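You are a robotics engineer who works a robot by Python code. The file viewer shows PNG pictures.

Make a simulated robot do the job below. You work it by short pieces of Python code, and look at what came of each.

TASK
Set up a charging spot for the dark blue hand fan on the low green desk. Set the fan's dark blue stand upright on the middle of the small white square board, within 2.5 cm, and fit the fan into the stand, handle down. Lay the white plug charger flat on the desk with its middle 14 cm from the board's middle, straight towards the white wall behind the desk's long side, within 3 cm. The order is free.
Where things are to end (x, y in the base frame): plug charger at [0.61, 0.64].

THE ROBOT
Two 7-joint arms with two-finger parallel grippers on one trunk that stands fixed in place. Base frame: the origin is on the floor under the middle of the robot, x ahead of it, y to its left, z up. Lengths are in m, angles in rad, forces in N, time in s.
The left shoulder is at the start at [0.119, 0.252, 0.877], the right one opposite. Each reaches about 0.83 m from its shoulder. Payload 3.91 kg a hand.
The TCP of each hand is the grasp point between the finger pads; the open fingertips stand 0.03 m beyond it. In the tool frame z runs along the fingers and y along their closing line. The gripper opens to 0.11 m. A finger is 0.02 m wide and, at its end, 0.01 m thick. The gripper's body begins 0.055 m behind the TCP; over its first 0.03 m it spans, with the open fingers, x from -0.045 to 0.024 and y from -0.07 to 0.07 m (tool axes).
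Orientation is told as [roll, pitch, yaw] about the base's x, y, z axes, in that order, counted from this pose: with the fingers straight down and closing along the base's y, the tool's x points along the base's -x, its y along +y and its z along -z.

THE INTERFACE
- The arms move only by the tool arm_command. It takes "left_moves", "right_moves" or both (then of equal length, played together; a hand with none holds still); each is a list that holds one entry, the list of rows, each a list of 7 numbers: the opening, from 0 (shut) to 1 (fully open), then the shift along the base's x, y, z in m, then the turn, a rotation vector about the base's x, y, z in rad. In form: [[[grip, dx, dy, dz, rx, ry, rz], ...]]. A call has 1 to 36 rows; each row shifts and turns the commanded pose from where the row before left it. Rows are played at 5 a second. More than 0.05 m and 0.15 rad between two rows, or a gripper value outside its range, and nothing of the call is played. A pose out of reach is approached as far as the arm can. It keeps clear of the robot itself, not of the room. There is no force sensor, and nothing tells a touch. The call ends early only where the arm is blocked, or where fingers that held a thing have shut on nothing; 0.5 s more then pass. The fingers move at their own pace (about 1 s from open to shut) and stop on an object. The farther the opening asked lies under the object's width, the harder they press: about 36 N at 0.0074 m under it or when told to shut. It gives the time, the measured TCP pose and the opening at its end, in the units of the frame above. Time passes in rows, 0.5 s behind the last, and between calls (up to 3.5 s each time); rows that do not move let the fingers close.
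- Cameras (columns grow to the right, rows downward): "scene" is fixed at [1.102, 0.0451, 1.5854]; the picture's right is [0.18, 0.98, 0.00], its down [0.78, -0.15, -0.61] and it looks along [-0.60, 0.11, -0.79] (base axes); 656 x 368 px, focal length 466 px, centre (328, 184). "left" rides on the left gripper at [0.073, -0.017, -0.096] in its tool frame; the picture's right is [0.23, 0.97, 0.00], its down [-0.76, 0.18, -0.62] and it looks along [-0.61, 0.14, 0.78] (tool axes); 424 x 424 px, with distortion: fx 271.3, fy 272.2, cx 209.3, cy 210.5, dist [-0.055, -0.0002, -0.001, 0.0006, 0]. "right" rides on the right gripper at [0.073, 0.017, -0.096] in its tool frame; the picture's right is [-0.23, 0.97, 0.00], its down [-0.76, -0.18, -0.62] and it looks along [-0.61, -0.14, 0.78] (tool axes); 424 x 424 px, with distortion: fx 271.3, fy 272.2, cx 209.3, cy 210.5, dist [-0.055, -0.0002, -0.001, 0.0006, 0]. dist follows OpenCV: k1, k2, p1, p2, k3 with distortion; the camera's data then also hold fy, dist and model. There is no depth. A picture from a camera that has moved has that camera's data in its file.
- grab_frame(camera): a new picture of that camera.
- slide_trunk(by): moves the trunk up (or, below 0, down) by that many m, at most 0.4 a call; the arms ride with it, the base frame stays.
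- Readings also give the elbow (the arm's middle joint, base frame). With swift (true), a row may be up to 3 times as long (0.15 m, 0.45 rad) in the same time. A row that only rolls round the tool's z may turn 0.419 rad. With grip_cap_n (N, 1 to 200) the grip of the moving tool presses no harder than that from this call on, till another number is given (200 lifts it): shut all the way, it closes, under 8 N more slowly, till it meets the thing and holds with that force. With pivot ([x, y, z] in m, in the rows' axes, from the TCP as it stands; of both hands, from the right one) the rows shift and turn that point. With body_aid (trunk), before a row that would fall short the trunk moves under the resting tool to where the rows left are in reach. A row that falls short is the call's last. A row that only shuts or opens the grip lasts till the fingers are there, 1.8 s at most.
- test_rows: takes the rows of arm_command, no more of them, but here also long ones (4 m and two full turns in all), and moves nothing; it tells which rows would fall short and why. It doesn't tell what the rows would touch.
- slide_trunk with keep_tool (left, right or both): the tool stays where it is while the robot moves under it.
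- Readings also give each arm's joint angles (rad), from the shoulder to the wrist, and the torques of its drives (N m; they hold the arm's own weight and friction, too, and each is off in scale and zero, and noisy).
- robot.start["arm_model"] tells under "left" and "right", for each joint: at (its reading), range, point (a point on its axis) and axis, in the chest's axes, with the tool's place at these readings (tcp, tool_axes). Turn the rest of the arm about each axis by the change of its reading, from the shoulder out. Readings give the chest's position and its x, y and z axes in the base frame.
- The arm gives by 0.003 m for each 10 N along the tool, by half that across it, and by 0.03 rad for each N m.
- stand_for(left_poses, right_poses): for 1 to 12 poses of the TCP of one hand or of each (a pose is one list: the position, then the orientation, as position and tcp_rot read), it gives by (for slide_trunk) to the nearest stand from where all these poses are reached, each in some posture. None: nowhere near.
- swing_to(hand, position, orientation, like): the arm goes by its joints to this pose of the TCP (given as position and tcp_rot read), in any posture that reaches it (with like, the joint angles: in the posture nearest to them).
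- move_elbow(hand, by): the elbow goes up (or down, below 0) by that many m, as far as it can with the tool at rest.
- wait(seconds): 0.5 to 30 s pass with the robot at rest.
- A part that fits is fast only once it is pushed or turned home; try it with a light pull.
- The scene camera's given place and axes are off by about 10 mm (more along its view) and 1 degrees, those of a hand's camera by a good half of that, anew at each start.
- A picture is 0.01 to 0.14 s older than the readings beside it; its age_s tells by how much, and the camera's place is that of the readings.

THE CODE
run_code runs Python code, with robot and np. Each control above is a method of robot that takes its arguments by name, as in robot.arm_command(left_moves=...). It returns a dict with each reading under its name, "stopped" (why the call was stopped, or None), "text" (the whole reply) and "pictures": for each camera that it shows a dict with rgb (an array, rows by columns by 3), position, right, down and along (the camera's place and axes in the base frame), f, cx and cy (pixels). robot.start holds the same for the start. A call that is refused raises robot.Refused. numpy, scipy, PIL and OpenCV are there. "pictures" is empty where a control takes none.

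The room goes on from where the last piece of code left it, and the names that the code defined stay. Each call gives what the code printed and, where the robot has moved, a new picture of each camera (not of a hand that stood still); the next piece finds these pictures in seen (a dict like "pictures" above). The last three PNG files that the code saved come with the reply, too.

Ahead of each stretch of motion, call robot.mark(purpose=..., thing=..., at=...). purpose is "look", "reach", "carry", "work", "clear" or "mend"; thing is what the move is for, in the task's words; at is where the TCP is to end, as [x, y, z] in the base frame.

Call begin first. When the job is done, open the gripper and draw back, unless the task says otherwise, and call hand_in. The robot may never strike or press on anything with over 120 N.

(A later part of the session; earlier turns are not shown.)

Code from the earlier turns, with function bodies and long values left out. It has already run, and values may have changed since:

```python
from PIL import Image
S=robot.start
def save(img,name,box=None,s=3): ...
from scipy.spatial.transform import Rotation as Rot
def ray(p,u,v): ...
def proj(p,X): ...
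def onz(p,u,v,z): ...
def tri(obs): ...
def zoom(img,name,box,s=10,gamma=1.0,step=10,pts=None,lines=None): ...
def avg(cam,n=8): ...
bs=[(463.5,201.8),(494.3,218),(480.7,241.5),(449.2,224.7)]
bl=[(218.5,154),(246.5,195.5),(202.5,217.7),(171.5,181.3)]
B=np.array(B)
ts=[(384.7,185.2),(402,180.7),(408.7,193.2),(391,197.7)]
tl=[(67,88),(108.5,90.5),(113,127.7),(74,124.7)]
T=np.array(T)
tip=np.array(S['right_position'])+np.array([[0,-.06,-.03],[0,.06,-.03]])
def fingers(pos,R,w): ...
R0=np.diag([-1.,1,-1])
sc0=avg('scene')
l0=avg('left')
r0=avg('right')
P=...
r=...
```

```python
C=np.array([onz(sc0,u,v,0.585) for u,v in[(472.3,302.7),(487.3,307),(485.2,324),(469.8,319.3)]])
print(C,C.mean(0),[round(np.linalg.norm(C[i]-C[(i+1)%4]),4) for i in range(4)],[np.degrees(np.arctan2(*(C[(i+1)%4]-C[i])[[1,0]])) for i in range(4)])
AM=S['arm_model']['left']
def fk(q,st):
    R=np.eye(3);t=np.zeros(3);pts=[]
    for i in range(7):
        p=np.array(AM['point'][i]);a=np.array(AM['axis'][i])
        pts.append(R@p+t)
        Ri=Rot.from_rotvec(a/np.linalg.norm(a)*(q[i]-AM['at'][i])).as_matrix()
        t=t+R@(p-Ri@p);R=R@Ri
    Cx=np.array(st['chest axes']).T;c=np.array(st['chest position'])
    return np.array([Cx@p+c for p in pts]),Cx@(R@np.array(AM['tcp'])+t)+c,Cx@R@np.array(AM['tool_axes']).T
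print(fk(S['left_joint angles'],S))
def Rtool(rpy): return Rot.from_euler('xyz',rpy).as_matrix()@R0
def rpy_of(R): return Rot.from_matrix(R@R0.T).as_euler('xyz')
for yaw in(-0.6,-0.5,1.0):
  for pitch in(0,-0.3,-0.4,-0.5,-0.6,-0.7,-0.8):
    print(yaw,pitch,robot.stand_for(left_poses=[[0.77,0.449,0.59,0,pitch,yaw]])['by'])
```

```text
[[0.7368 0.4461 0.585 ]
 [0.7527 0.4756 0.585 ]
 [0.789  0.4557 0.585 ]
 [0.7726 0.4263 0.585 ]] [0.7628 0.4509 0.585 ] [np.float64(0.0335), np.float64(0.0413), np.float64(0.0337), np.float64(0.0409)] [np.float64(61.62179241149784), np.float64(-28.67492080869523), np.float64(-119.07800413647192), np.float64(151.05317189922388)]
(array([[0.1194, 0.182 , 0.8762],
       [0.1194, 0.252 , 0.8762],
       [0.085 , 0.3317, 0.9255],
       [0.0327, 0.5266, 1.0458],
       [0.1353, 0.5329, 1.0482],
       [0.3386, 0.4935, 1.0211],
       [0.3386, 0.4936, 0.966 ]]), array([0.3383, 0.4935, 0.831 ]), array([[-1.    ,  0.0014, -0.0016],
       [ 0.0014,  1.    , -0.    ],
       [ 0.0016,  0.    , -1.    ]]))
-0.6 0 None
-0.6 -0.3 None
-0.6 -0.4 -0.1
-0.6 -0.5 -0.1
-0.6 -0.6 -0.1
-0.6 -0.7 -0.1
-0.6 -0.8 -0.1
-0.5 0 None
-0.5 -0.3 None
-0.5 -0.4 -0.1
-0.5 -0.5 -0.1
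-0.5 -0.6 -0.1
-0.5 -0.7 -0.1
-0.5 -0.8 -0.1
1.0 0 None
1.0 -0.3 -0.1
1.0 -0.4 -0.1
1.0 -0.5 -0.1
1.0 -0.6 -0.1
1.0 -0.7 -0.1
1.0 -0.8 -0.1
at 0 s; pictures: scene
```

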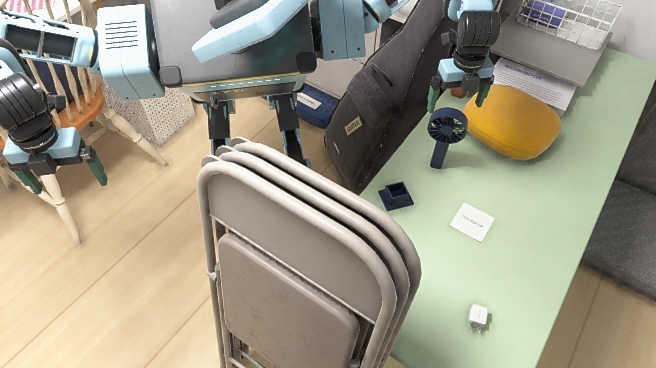

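```python
from scipy.interpolate import PchipInterpolator
cur={'p':np.array(S['left_position']),'R':Rtool(S['left_tcp_rot']),'g':1.0}
def plan(wps,v=0.03,w=0.10,n=None,start=None,ease=True):
    st=start or cur
    P=[st['p']];V=[np.zeros(3)];G=[st['g']]
    for p,rpy,g in wps:
        P.append(np.array(p,float));V.append(Rot.from_matrix(Rtool(rpy)@st['R'].T).as_rotvec());G.append(g)
    P=np.array(P);V=np.array(V);G=np.array(G)
    d=np.maximum(np.maximum(np.linalg.norm(np.diff(P,axis=0),axis=1)/v,np.linalg.norm(np.diff(V,axis=0),axis=1)/w),0.3)
    s=np.r_[0,np.cumsum(d)];f=PchipInterpolator(s,np.c_[P,V,G])
    n=n or int(np.ceil(s[-1]))+(2 if ease else 0)
    wt=np.array([min(1,(i+.75)/2.5,(n-i-.25)/2.5) if ease else 1 for i in range(n)])
    X=f(np.r_[0,np.cumsum(wt)]/wt.sum()*s[-1]);rows=[]
    for i in range(1,n+1):
        dr=(Rot.from_rotvec(X[i,3:6])*Rot.from_rotvec(X[i-1,3:6]).inv()).as_rotvec()
        rows.append([float(np.clip(X[i,6],0,1))]+[float(a) for a in X[i,:3]-X[i-1,:3]]+[float(a) for a in dr])
    return rows,{'p':P[-1],'R':Rtool(wps[-1][1]),'g':G[-1]}
LOG=[]
def show(r):
    for k in('stopped','time','left_position','left_tcp_rot','left_gripper_width','left_joint angles','left_joint torques','left_elbow','chest position'): print(k,r.get(k))
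def go(wps,pre=[],post=[],cap=None,**k):
    global cur
    rows,end=plan(wps,**k)
    kw={} if cap is None else {'grip_cap_n':cap}
    r=robot.arm_command(left_moves=[pre+rows+post],**kw)
    cur=end
    if post: cur['g']=post[-1][0]
    LOG.append(r);show(r);print('cmd',cur['p'],rpy_of(cur['R']));return r
def test(wps):
    rows=[];p=cur['p'];R=cur['R']
    for q,rpy,g in wps:
        R2=Rtool(rpy);rows.append([g]+list(map(float,np.array(q)-p))+list(map(float,Rot.from_matrix(R2@R.T).as_rotvec())));p=np.array(q);R=R2
    return robot.test_rows(left_moves=[rows])['text']
for pitch in(-0.5,-0.6,-0.7,-0.8):
    print(pitch,test([([.40,.36,.75],[0,0,.13],.7),([.40,.36,.6],[0,0,.13],.7),([.51,.537,.6],[0,0,0],.7),([.55,.53,.7],[0,0,0],.7),([.73,.47,.66],[0,pitch,-.5],.7),([.755,.456,.59],[0,pitch,-.5],.7),([.74,.47,.65],[0,pitch,-.5],.7),([.60,.64,.65],[0,pitch,-.2],.7),([.60,.64,.59],[0,pitch,-.2],.7)]))
for yaw in(1.07,-0.5,-2.07):
    print(yaw,test([([.31,.5,.83],[0,0,yaw],.7),([.31,.5,.72],[0,0,yaw],.7),([.31,.5,.79],[0,0,yaw],.7),([.51,.537,.79],[0,0,yaw+.5],.7),([.51,.537,.72],[0,0,yaw+.5],.7)]))
```

```text
-0.5 every row is in reach
-0.6 every row is in reach
-0.7 every row is in reach
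-0.8 every row is in reach
1.07 every row is in reach
-0.5 every row is in reach
-2.07 every row is in reach
at 0 s; pictures: scene
```

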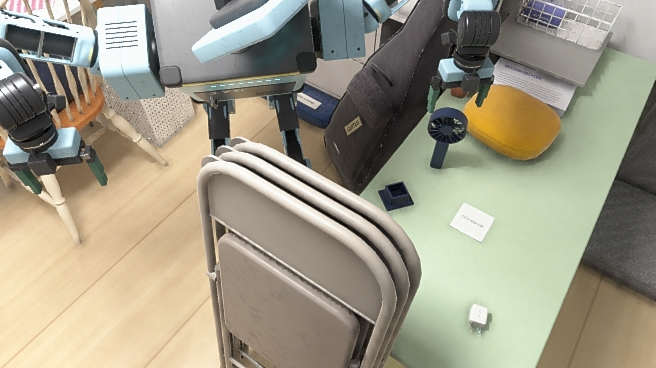

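```python
VIEWS=[dict(l=l0,s=sc0,p=np.array(S['left_position']),R=Rtool(S['left_tcp_rot']),w=0.11)]
def snap(r,n=6):
    V=dict(l=avg('left',n),s=avg('scene',n),p=np.array(r['left_position']),R=Rtool(r['left_tcp_rot']),w=r['left_gripper_width']);VIEWS.append(V);print('view',len(VIEWS)-1);return V
robot.mark(purpose='reach',thing="fan's dark blue stand",at=[0.40,0.36,0.60])
r=go([([0.375,0.41,0.825],[0,0,0.08],0.9),([0.398,0.363,0.77],[0,0,0.13],0.8)])
V=snap(r);zoom(V['l']['rgb'],'a.png',(0,0,424,300),3,0.8,step=50)
```

```text
stopped None
time 2.1
left_position [0.3978, 0.3637, 0.7691]
left_tcp_rot [-0.002, 0.0, 0.127]
left_gripper_width 0.0889
left_joint angles [0.702, 2.217, 0.026, 2.32, 2.066, -1.133, 0.782]
left_joint torques [8.34, 7.65, 3.28, -4.06, -0.29, -0.16, -0.03]
left_elbow [0.1572, 0.5176, 1.0762]
chest position [0.1047, 0.0, 0.8895]
cmd [0.398 0.363 0.77 ] [0.   0.   0.13]
view 1
at 2 s; pictures: scene, left, a.png
```

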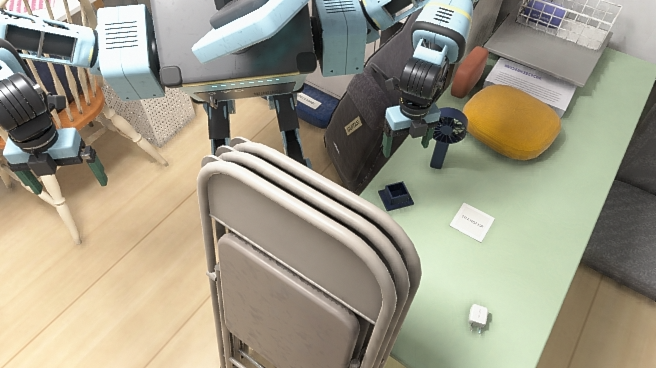

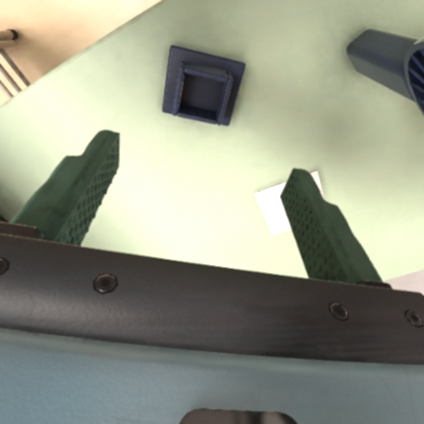

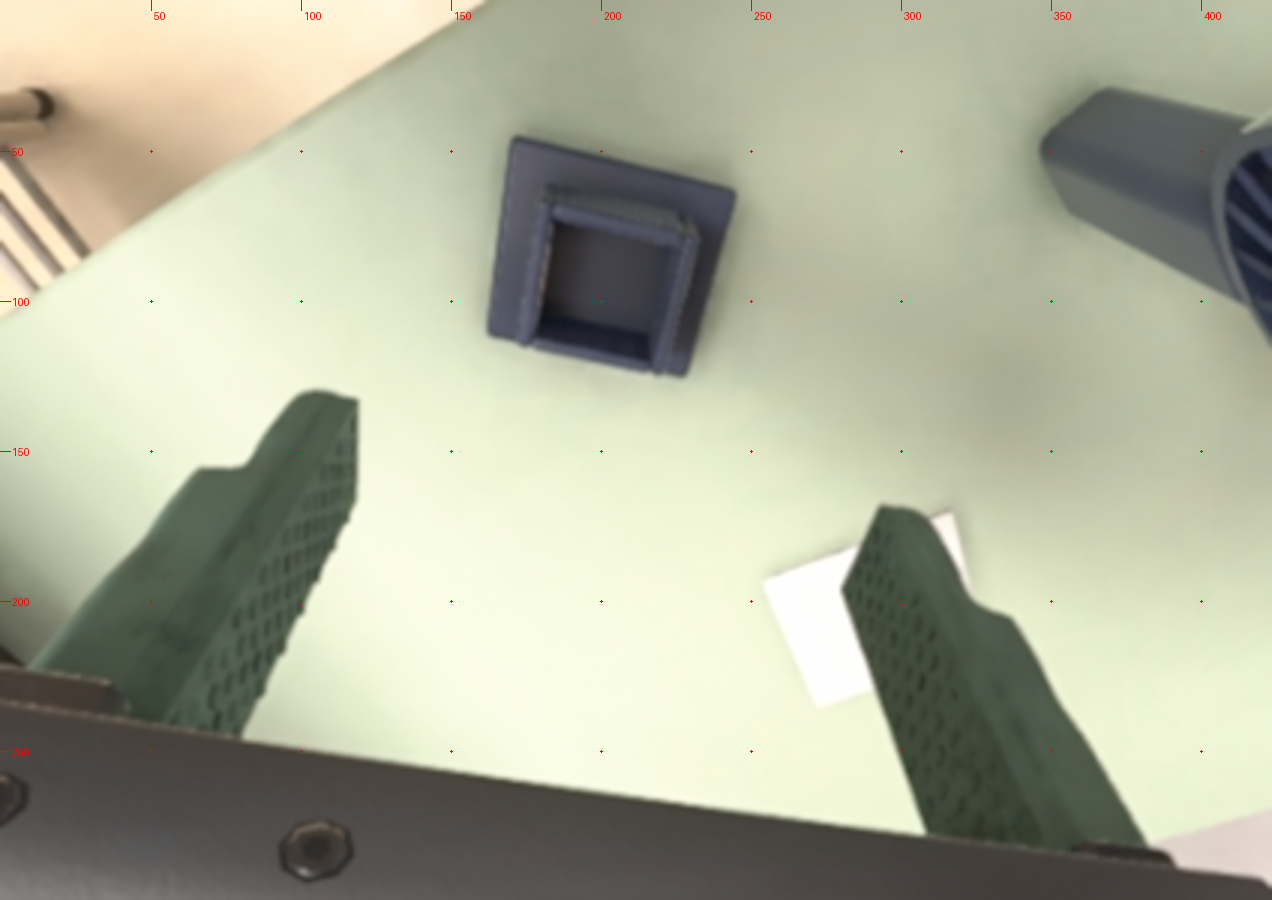

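```python
l1=V['l']
zoom(l1['rgb'],'a.png',(155,38,252,132),11,0.6)
zoom(l1['rgb'],'b.png',(335,15,424,120),10,0.6)
zoom(l1['rgb'],'c.png',(245,160,335,245),11,1.5)
```

```text
at 2 s; pictures: a.png, b.png, c.png
```

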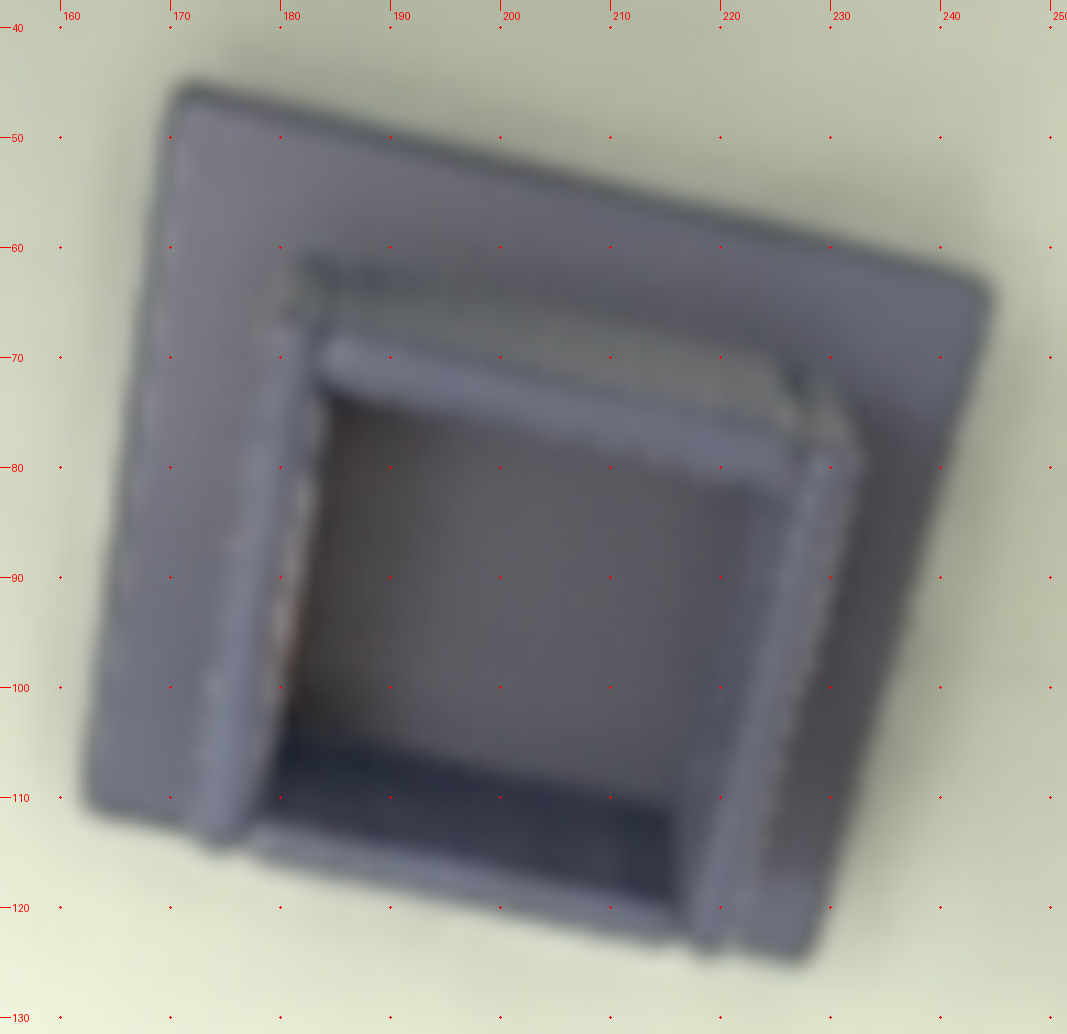

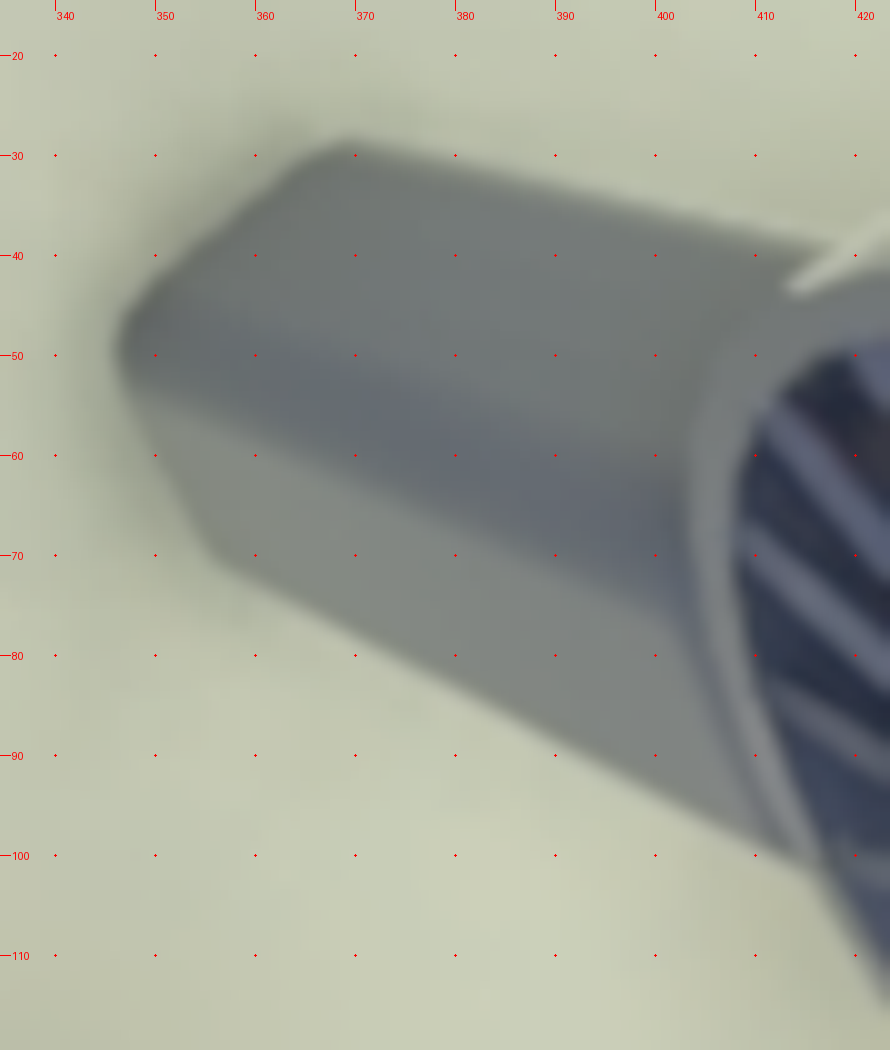

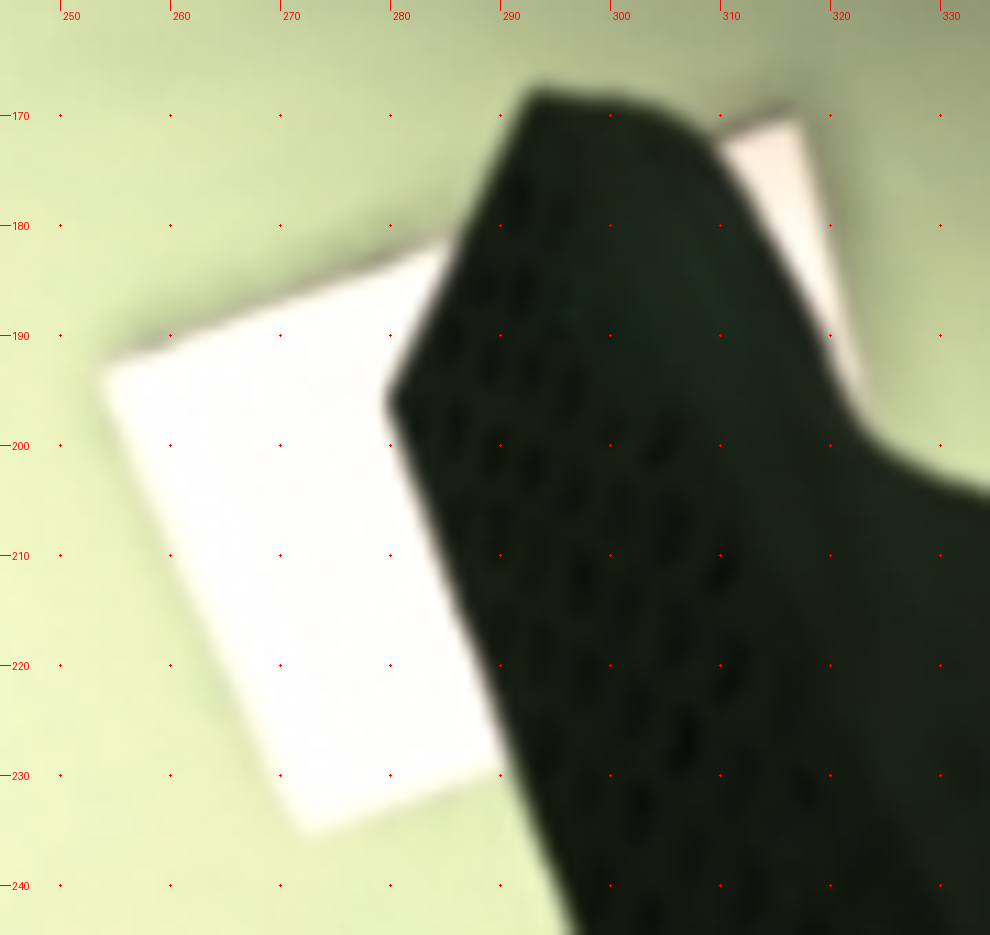

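```python
def multi(items,name,cols=2):
    ims=[]
    for it in items:
        zoom(it[0],'/tmp/_t.bmp',*it[1:4],**(it[4] if len(it)>4 else {}));ims.append(Image.open('/tmp/_t.bmp').copy())
    W=max(i.width for i in ims);H=max(i.height for i in ims)
    o=Image.new('RGB',(W*cols,H*((len(ims)+cols-1)//cols)))
    for k,i in enumerate(ims):o.paste(i,((k%cols)*W,(k//cols)*H))
    o.save(name)
multi([(l0['rgb'],(65,115,125,175),9,0.6),(l0['rgb'],(280,160,340,220),9,0.6),(l1['rgb'],(85,120,145,180),9,0.6),(l1['rgb'],(265,155,325,215),9,0.6)],'a.png')
s1=V['s']
multi([(sc0['rgb'],(415,80,495,120),13,0.7),(s1['rgb'],(370,125,450,165),13,0.7,dict(lines=[proj(s1,L) for L in fingers(V['p'],V['R'],V['w'])]))],'b.png',1)
for v in VIEWS:
    p=v['l'];print(v['R'].T@(p['position']-v['p']),v['R'].T@p['right'],v['R'].T@p['down'],v['R'].T@p['along'])
print(robot.grab_frame(camera='left')['text'])
```

```text
[ 0.0723 -0.0166 -0.0955] [ 0.2267  0.974  -0.0002] [-0.7612  0.177  -0.6239] [-0.6076  0.1416  0.7814]
[ 0.072  -0.0168 -0.0961] [0.2254 0.9742 0.0003] [-0.7627  0.1766 -0.6222] [-0.6062  0.1401  0.7829]
taken
at 2 s; pictures: a.png, b.png
```

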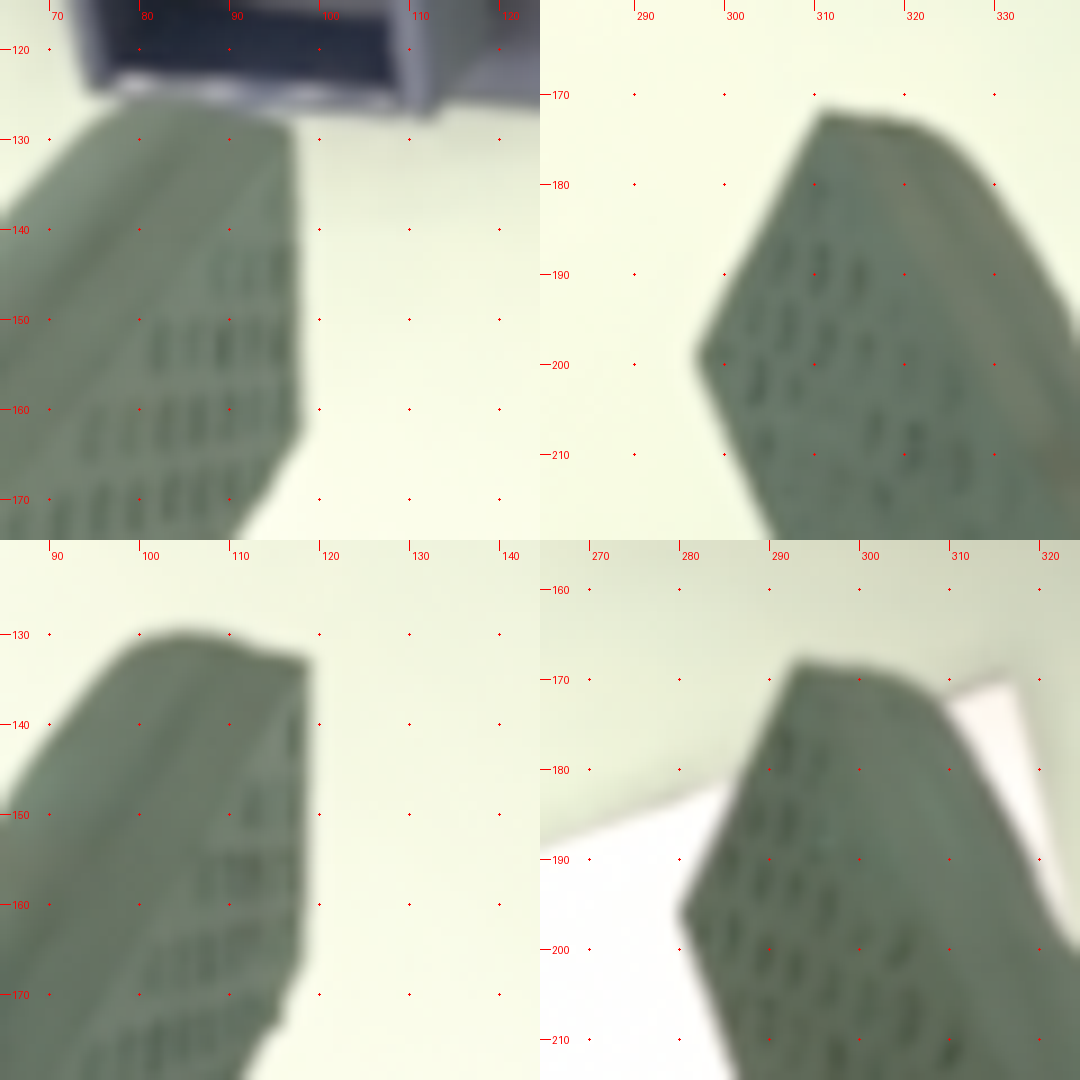

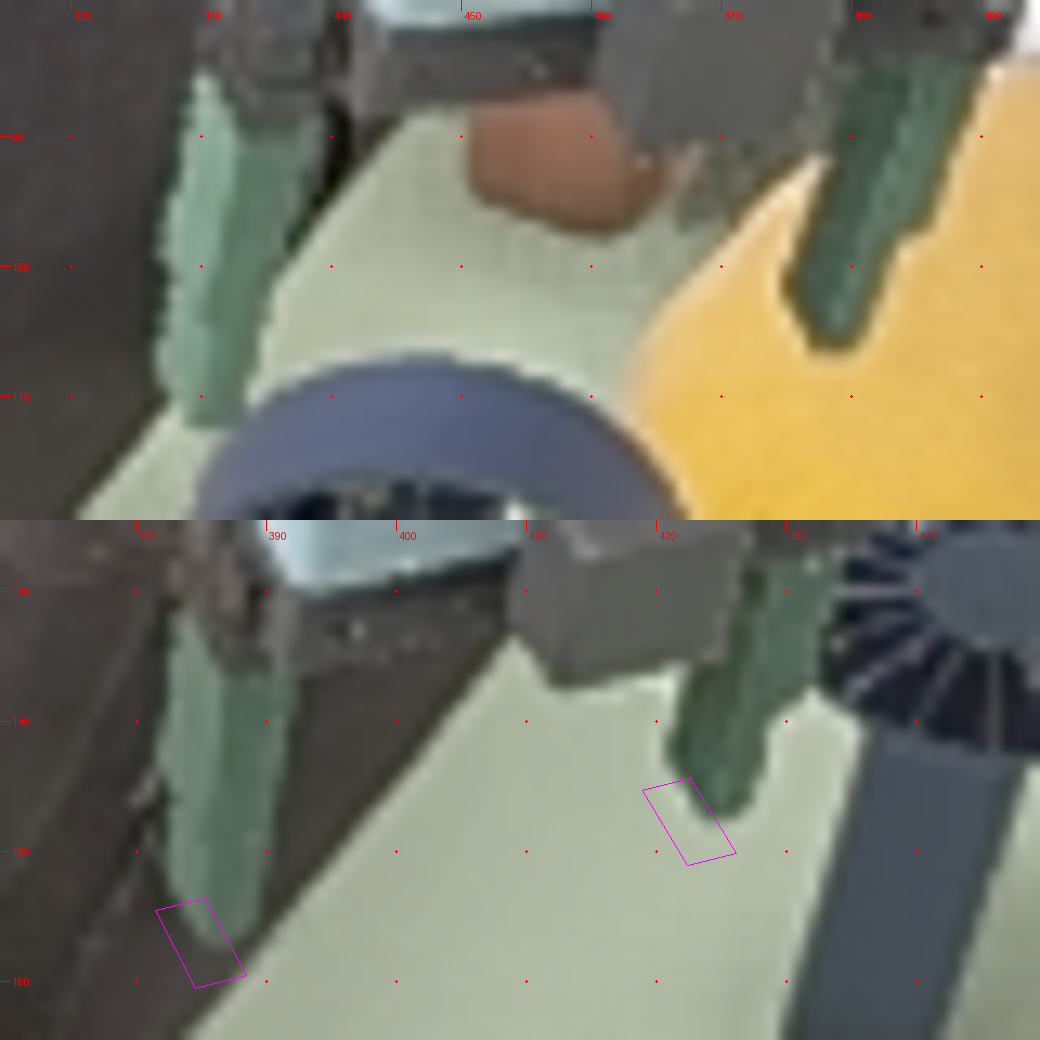

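```python
from scipy.optimize import least_squares
def corr(p,d):
    M=np.array([p['right'],p['down'],p['along']]).T
    q=dict(p);q['position']=np.array(p['position'])+M@d[:3];M2=M@Rot.from_rotvec(d[3:6]).as_matrix()
    q['right'],q['down'],q['along']=M2.T;return q
def Rz(a): return Rot.from_euler('z',a).as_matrix()
# name:(init,sigma)
PAR={'hc':(np.zeros(6),[.003,.003,.004,.006,.006,.006]),'sc':(np.zeros(6),[.007,.007,.012,.011,.011,.011]),
 'fing':([.009,0,.03],[.001,.0007,.001]),
 'board':([.511,.537,.558,.785,.045],[.1,.1,.1,.5,.01]),
 'stand':([.40,.36,.556,.13],[.1,.1,.1,.5]),
 'sdim':([.035,.037,.006,.022,.025,.036,.004],[.01,.01,.003,.01,.01,.01,.002]),
}
def boardpt(sx,sy): return lambda P:P['board'][:3]+Rz(P['board'][3])@np.array([sx,sy,0])*P['board'][4]
def sloc(P,kind,sx,sy):
    a,b,h0,c,d,h1,t=P['sdim']
    return np.array({'bot':[sx*a,sy*b,0],'base':[sx*a,sy*b,h0],'out':[sx*c,sy*d,h1],'in':[sx*(c-t),sy*(d-t),h1],'floor':[sx*(c-t),sy*(d-t),h0],'foot':[sx*c,sy*d,h0]}[kind])
def standpt(kind,sx,sy,key='stand'): return lambda P:P[key][:3]+Rz(P[key][3])@sloc(P,kind,sx,sy)
TC=np.array([0.0723,-0.0168,-0.0959]);RC=Rot.from_matrix(np.array([[.2261,.9741,0],[-.762,.1768,-.623],[-.607,.1409,.7822]]).T).as_matrix()
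def tcp(i):
    p=VIEWS[i]['l'];M=np.array([p['right'],p['down'],p['along']]).T;R=M@RC.T
    return np.array(p['position'])-R@TC,R
def fpt(i,sx,sy,out=0):
    p,R=tcp(i);w=VIEWS[i]['w']
    return lambda P:p+R@np.array([sx*P['fing'][0],sy*(w/2+P['fing'][1]+out),P['fing'][2]])
OBS=[]
def ob(i,c,f,u,v,s=0.6,n=''): OBS.append((i,c,f,np.array([u,v]),s,n))
bc=[(-1,1),(1,1),(1,-1),(-1,-1)]
for k in range(4): ob(0,'s',boardpt(*bc[k]),*bs[k],0.4,'b');ob(0,'l',boardpt(*bc[k]),*bl[k],0.7,'b')
ob(1,'l',boardpt(-1,1),317.3,169.7,n='b');ob(1,'l',boardpt(1,-1),272.3,236,n='b');ob(1,'l',boardpt(-1,-1),253.3,192.8,n='b')
sc_=[(-1,-1),(-1,1),(1,1),(1,-1)]
for k in range(4):
    ob(0,'s',standpt('out',*sc_[k]),*ts[k],0.6,'so');ob(0,'l',standpt('out',*sc_[k]),*tl[k],0.8,'so')
    ob(1,'l',standpt('out',*sc_[k]),*[(179,66.5),(232.5,78.3),(221.5,124.7),(172,114.3)][k],0.8,'so')
    ob(1,'l',standpt('in',*sc_[k]),*[(183,73),(226.3,82.7),(217.7,120.3),(177.3,111.3)][k],0.8,'si')
ob(1,'l',standpt('bot',-1,-1),170.3,44.2,n='sb');ob(1,'l',standpt('bot',-1,1),245.3,62.3,n='sb');ob(1,'l',standpt('base',1,1),228,125.7,n='sb');ob(1,'l',standpt('base',1,-1),161.7,111.3,n='sb')
ob(1,'l',standpt('floor',1,1),215.5,111.5,0.8,'sf')
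ob(0,'l',standpt('base',-1,-1),64.5,72,n='sb');ob(0,'l',standpt('bot',-1,1),126.7,74.8,n='sb');ob(0,'l',standpt('base',1,1),129.3,127,n='sb')
ob(0,'s',standpt('base',-1,-1),377.7,190.3,n='sb');ob(0,'s',standpt('bot',1,-1),386.3,210.7,n='sb');ob(0,'s',standpt('bot',1,1),413.3,203.8,n='sb')
for i,pts in[(0,[(97.2,128),(98.3,162.5),(310.7,171.3),(296.5,199.2)]),(1,[(119.2,132.5),(118.5,166.5),(292.7,167.3),(279.6,196)])]:
    for (sx,sy),uv in zip([(1,-1),(-1,-1),(1,1),(-1,1)],pts): ob(i,'l',fpt(i,sx,sy),*uv,0.5,'f')
ob(0,'s',fpt(0,-1,1),477.2,106.7,n='f');ob(0,'s',fpt(0,1,1),474.5,101.7,n='f');ob(0,'s',fpt(0,-1,-1,.004),431,112.4,n='f')
ob(1,'s',fpt(1,-1,1),423.8,147.8,n='f');ob(1,'s',fpt(1,1,1),420.7,142.7,n='f');ob(1,'s',fpt(1,-1,-1,.004),387.2,157.2,n='f')
EXTRA=[lambda P:[(P['board'][2]-P['stand'][2]-0.0025)/0.001]]
def solve(verbose=True):
    global P
    keys=list(PAR);x0=np.concatenate([np.array(PAR[k][0],float) for k in keys]);sg=np.concatenate([np.array(PAR[k][1],float) for k in keys])
    idx=np.cumsum([0]+[len(PAR[k][0]) for k in keys])
    un=lambda x:{k:x[idx[j]:idx[j+1]] for j,k in enumerate(keys)}
    def res(x):
        P=un(x);cams={};r=[(x-x0)/sg]
        for i,c,f,uv,s,n in OBS:
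            if (i,c) not in cams: cams[i,c]=corr(VIEWS[i][c],P['hc' if c=='l' else 'sc'])
            r.append((proj(cams[i,c],f(P))[0]-uv)/s)
        for e in EXTRA:r.append(np.array(e(P)))
        return np.concatenate(r)
    o=least_squares(res,x0,x_scale=np.minimum(sg,0.01),loss='soft_l1',f_scale=2)
    P=un(o.x);sd=un(np.sqrt(np.diag(np.linalg.inv(o.jac.T@o.jac))))
    if verbose:
        for k in keys:print(k,P[k],'+-',sd[k])
        rr=o.fun[len(x0):len(x0)+2*len(OBS)].reshape(-1,2);print('rms',np.sqrt((rr**2).mean()))
        for O,e in zip(OBS,rr):
            if np.abs(e).max()>2:print(O[0],O[1],O[5],O[3],e*O[4])
solve()
cam=lambda i,c='l':corr(VIEWS[i][c],P['hc' if c=='l' else 'sc'])
zd=P['stand'][2]
H=[onz(cam(1),u,v,zd) for u,v in[(367.5,28),(344.5,47),(355.7,70.3)]];print(H,np.linalg.norm(H[0]-H[1]),np.linalg.norm(H[2]-H[1]))
print(onz(cam(0,'s'),429.2,166.5,zd),onz(cam(0,'s'),440.8,168.7,zd))
```

```text
hc [ 0.0019  0.0023  0.0017 -0.003  -0.002   0.0093] +- [0.0006 0.0008 0.0012 0.0038 0.0036 0.0018]
sc [ 0.0009  0.0031  0.0066 -0.0049 -0.0013 -0.0096] +- [0.0053 0.0058 0.0044 0.0049 0.0044 0.0035]
fing [0.0096 0.0008 0.03  ] +- [0.0001 0.0003 0.001 ]
board [0.515  0.5372 0.5539 0.7858 0.0448] +- [0.0009 0.0012 0.0019 0.006  0.0003]
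stand [0.4064 0.3602 0.5519 0.1274] +- [0.0007 0.0006 0.002  0.0046]
sdim [0.0336 0.0389 0.0069 0.0229 0.0253 0.0384 0.0043] +- [0.0003 0.0003 0.0015 0.0003 0.0003 0.0013 0.0003]
rms 0.5870526729428469
1 l sf [215.5 111.5] [ 1.1193 -1.8002]
[array([0.2954, 0.4959, 0.5519]), array([0.3184, 0.4843, 0.5519]), array([0.3326, 0.5092, 0.5519])] 0.025780510840088318 0.02862828285526723
[0.3165 0.4849 0.5519] [0.33   0.515  0.5519]
at 2 s; pictures: none, as the robot has not moved
```

```python
robot.mark(purpose='reach',thing="fan's dark blue stand",at=[0.4064,0.3602,0.598])
r=go([([0.4064,0.3602,0.67],[0,0,0.128],0.72),([0.4064,0.3602,0.598],[0,0,0.128],0.68)],v=0.026)
V=snap(r);zoom(V['l']['rgb'],'a.png',(100,70,320,270),5,0.6,step=10)
```

```text
stopped None
time 4.3
left_position [0.4074, 0.3582, 0.6175]
left_tcp_rot [0.062, -0.008, 0.132]
left_gripper_width 0.0761
left_joint angles [0.099, 2.279, 0.089, 2.307, 1.564, -0.773, 1.155]
left_joint torques [-3.98, 1.83, -3.01, -0.63, -0.37, 2.55, -0.06]
left_elbow [0.2725, 0.5027, 1.0342]
chest position [0.1014, -0.0019, 0.8922]
cmd [0.4064 0.3602 0.598 ] [0.    0.    0.128]
view 2
at 4 s; pictures: scene, left, a.png
```

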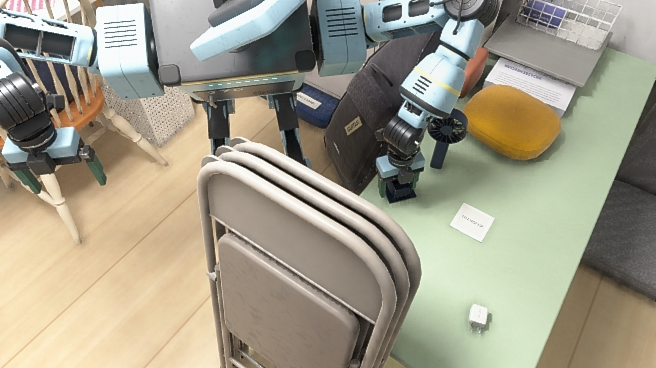

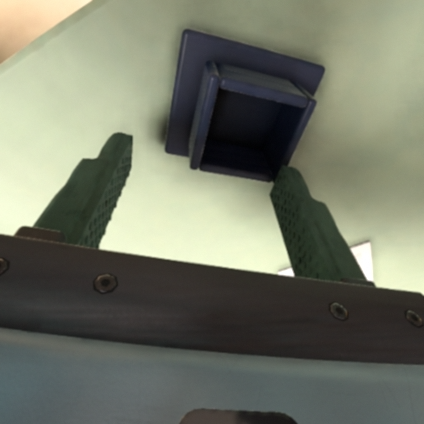

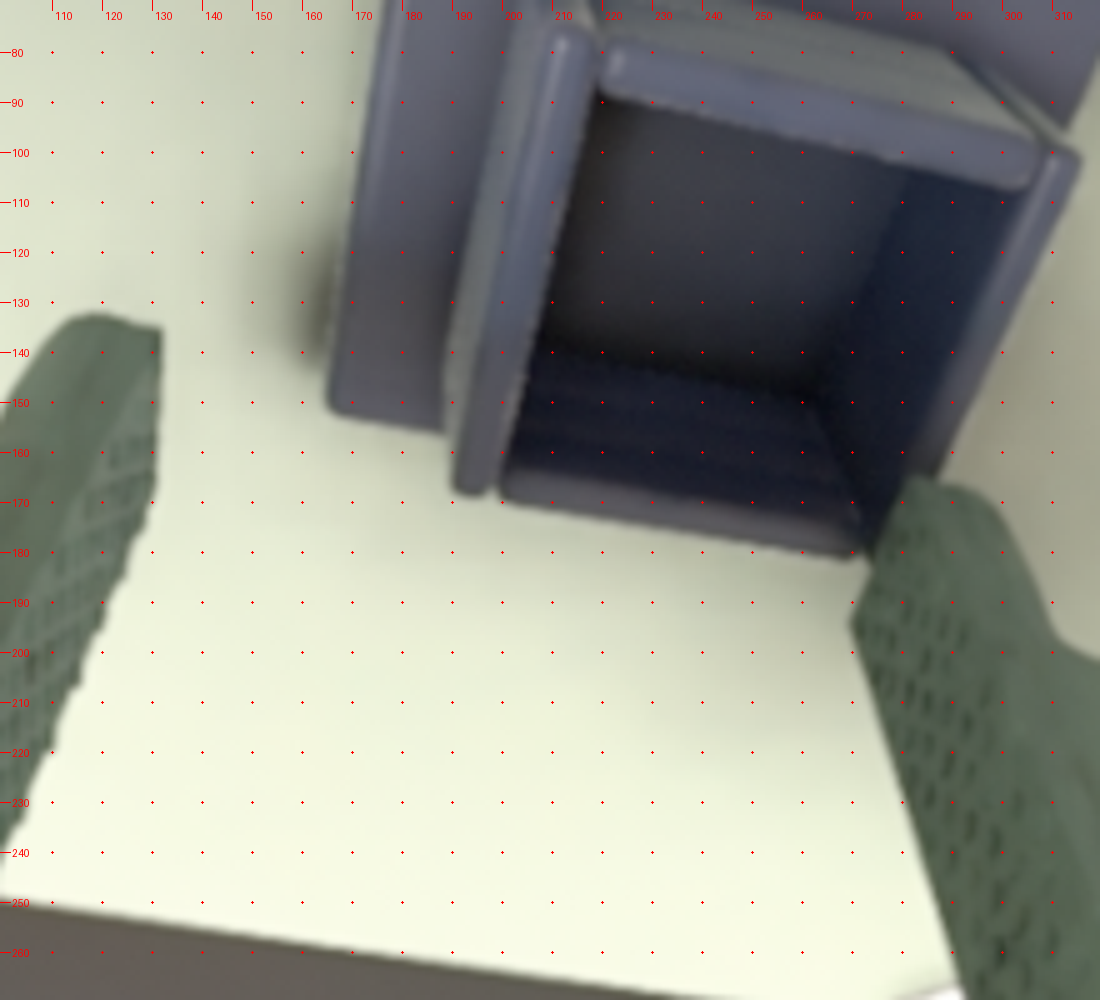

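```python
print(r['text'])
def standlines(c,key='stand'):
    L=[]
    for kind in('bot','base','out','in'):
        L.append(proj(c,np.array([standpt(kind,*s,key)(P) for s in sc_+sc_[:1]])))
    return L
zoom(V['l']['rgb'],'a.png',(0,0,424,300),3,0.6,step=50,lines=standlines(cam(2)))
zoom(V['s']['rgb'],'b.png',(340,60,490,220),7,0.7,lines=standlines(cam(2,'s'))+[proj(cam(2,'s'),L) for L in fingers(V['p'],V['R'],V['w'])])
zoom(V['s']['rgb'],'c.png',(260,0,560,240),4,0.8,step=50)
print(fk(r['left_joint angles'],r))
```

```text
time: 4.3
left_position: [0.4074, 0.3582, 0.6175]
left_tcp_rot: [0.062, -0.008, 0.132]
left_gripper_width: 0.0761
left_joint angles: [0.099, 2.279, 0.089, 2.307, 1.564, -0.773, 1.155]
left_joint torques: [-3.98, 1.83, -3.01, -0.63, -0.37, 2.55, -0.06]
left_elbow: [0.2725, 0.5027, 1.0342]
right_position: [0.4789, -0.3466, 0.8887]
right_tcp_rot: [0.003, -0.002, 0.0]
right_gripper_width: 0.1102
right_joint angles: [0.351, 2.203, 0.67, 1.887, -0.962, 1.56, -2.498]
right_joint torques: [11.85, 9.68, 7.54, -2.75, -0.12, 0.08, 0.09]
right_elbow: [0.2228, -0.5053, 1.0662]
left joints allow a turn about the tool's z of: [4.014, -1.92]
trunk travel left (down, up): [-0.142, 0.373]
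chest position: [0.1014, -0.0019, 0.8922]
chest axes: [[0.7401, 0.0017, -0.6725], [0.0, 1.0, 0.0025], [0.6725, -0.0019, 0.7401]]
(array([[0.1162, 0.1801, 0.8792],
       [0.1162, 0.2501, 0.8794],
       [0.1549, 0.3259, 0.9317],
       [0.2704, 0.5008, 1.0376],
       [0.3315, 0.4623, 0.9645],
       [0.4072, 0.3472, 0.8075],
       [0.4072, 0.3506, 0.7525]]), array([0.4069, 0.3588, 0.6178]), array([[-0.9913, -0.1312, -0.0017],
       [-0.131 ,  0.9895,  0.0616],
       [-0.0063,  0.0612, -0.9981]]))
at 4 s; pictures: a.png, b.png, c.png
```

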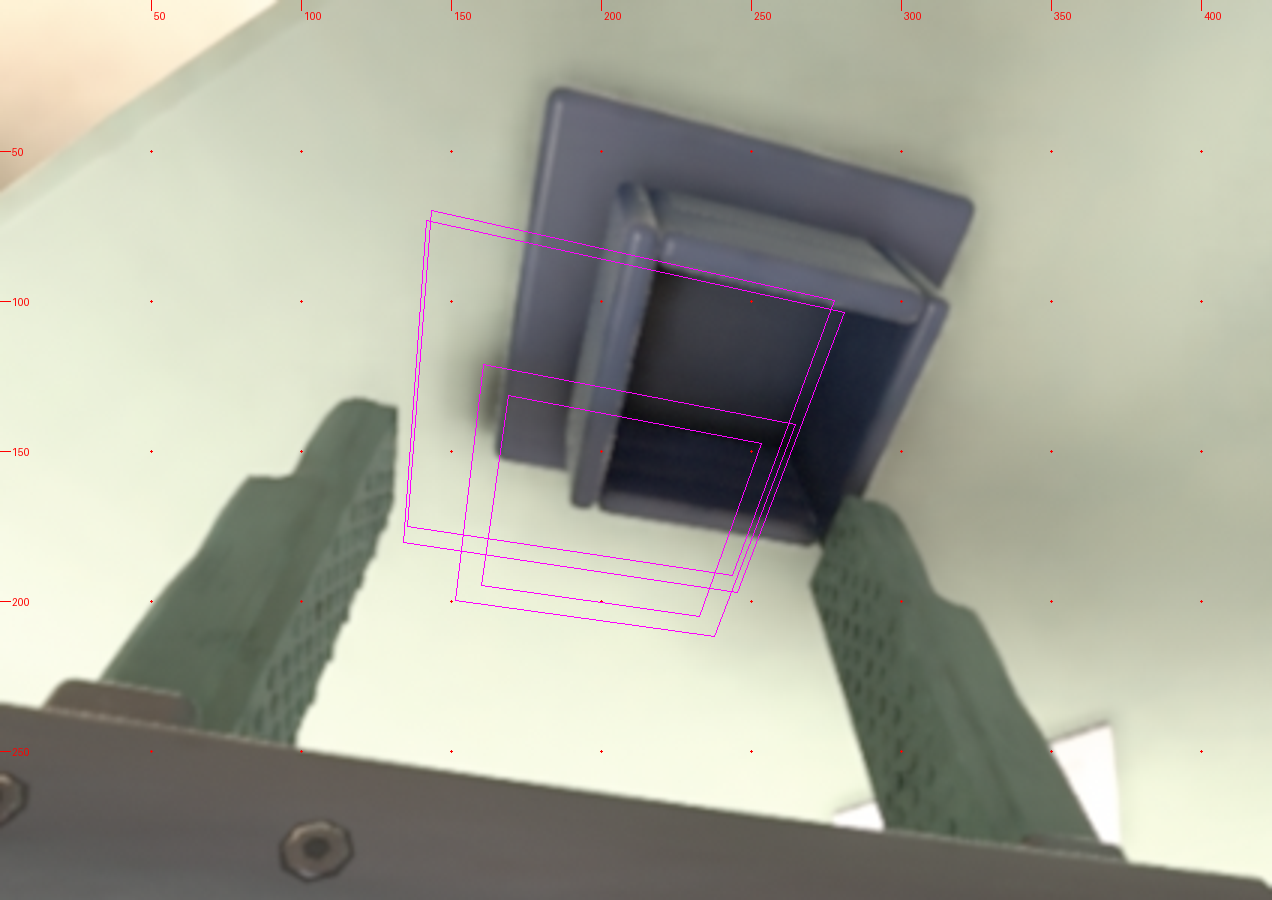

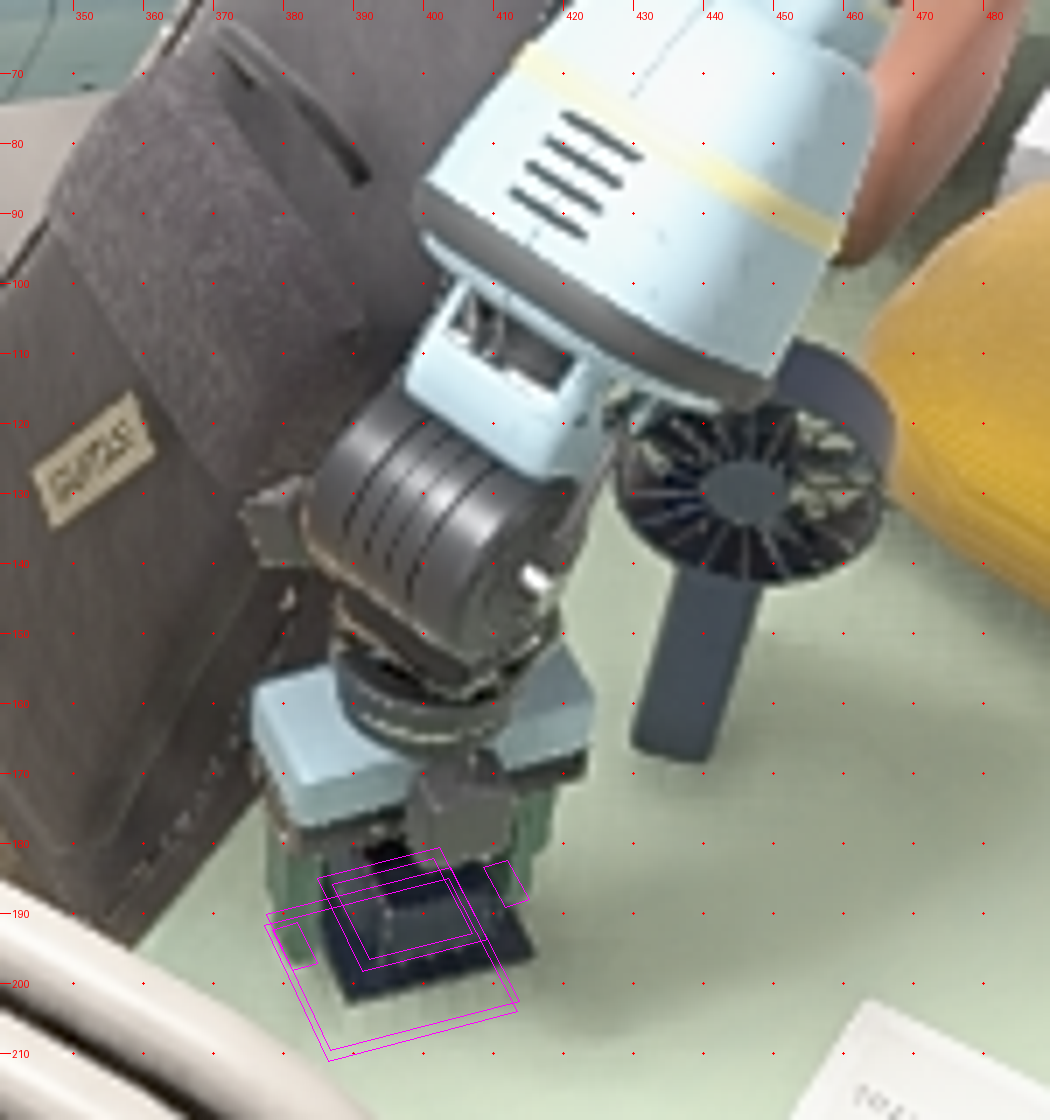

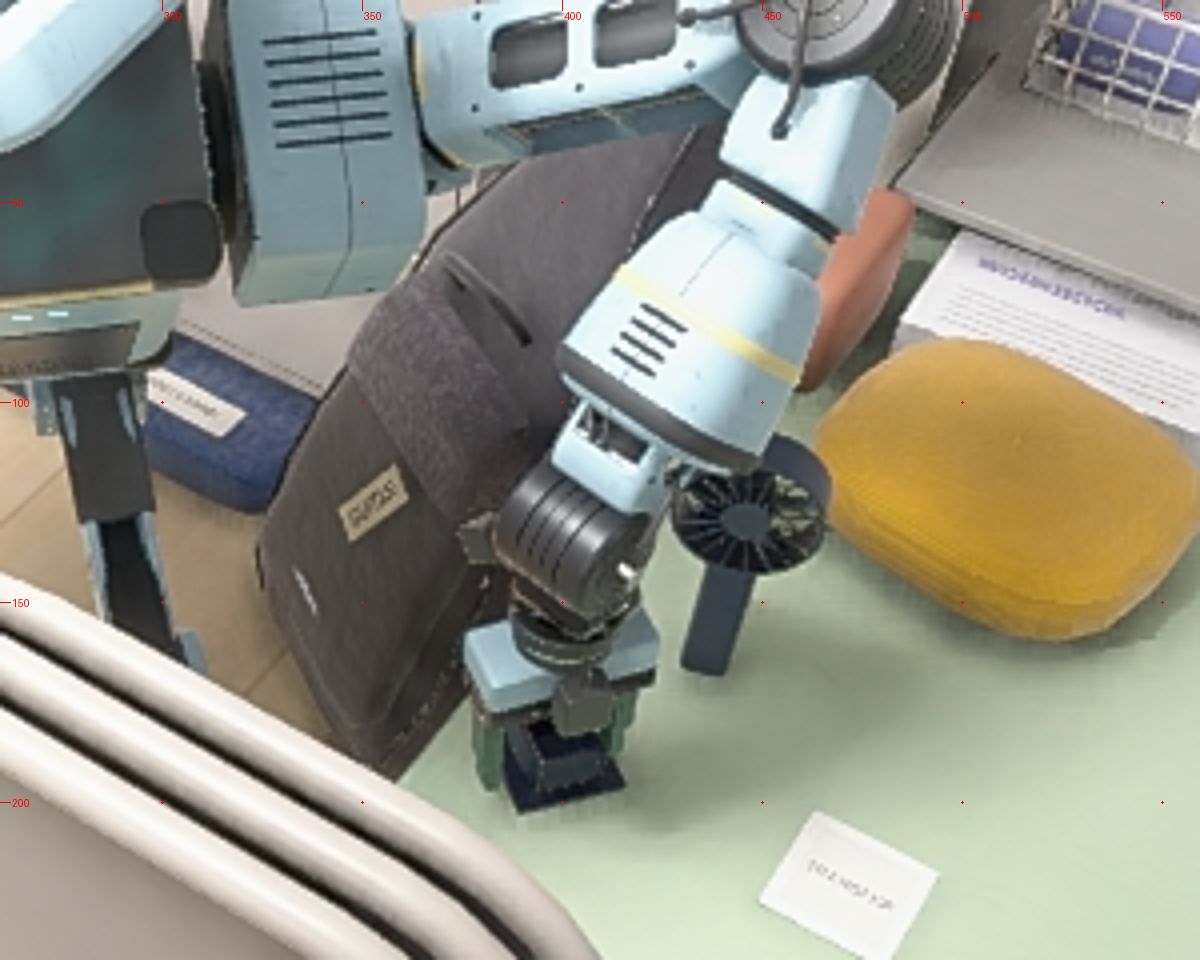

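```python
l2=V['l']
zoom(l2['rgb'],'a.png',(155,20,335,190),6,0.55)
multi([(l2['rgb'],(330,225,390,285),9,1.0),(V['s']['rgb'],(370,160,430,220),9,0.6)],'b.png')
PAR['stand2']=([.38,.375,.552,.13],[.1,.1,.1,.5])
EXTRA.append(lambda P:[(P['stand2'][2]-P['stand'][2])/0.0005])
n0=len(OBS)
k='stand2'
ob(2,'l',standpt('out',-1,-1,k),209,73.5,1.2,'so');ob(2,'l',standpt('out',-1,1,k),317,99.5,1.2,'so');ob(2,'l',standpt('out',1,-1,k),190,168.7,1.2,'so')
ob(2,'l',standpt('in',-1,-1,k),218,88,1.2,'si');ob(2,'l',standpt('in',-1,1,k),305,108,1.2,'si');ob(2,'l',standpt('in',1,-1,k),200,162,1.2,'si')
ob(2,'l',standpt('base',1,-1,k),164,152.5,1,'sb')
ob(2,'l',boardpt(-1,1),369.5,240.5,n='b')
for (sx,sy),uv in zip([(1,-1),(1,1),(-1,1)],[(132.2,135),(281,164.3),(269.2,194)]): ob(2,'l',fpt(2,sx,sy),*uv,0.7,'f')
ob(2,'s',standpt('bot',1,-1,k),388.9,203,n='sb');ob(2,'s',standpt('bot',1,1,k),415.8,196.4,n='sb')
solve()
zoom(l2['rgb'],'c.png',(155,20,335,190),6,0.55,lines=standlines(cam(2),k))
```

```text
hc [0.0012 0.0032 0.0019 0.0031 0.0028 0.0113] +- [0.0005 0.0007 0.0012 0.0027 0.0028 0.0016]
sc [ 0.0007  0.0035  0.0061 -0.0048 -0.0011 -0.011 ] +- [0.0051 0.0058 0.0041 0.0049 0.0043 0.0033]
fing [0.0095 0.0008 0.03  ] +- [0.0001 0.0003 0.001 ]
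board [0.5137 0.5386 0.5519 0.7853 0.0451] +- [0.0008 0.001  0.0015 0.0058 0.0003]
stand [0.4056 0.3607 0.5499 0.1287] +- [0.0006 0.0005 0.0016 0.0045]
sdim [0.0338 0.0391 0.0066 0.0231 0.0254 0.0392 0.0045] +- [0.0003 0.0003 0.0014 0.0002 0.0002 0.0011 0.0002]
stand2 [0.381  0.3747 0.55   0.1284] +- [0.0005 0.0004 0.0016 0.0074]
rms 0.6074425391199277
1 l sf [215.5 111.5] [ 0.9828 -2.0399]
at 4 s; pictures: a.png, b.png, c.png
```

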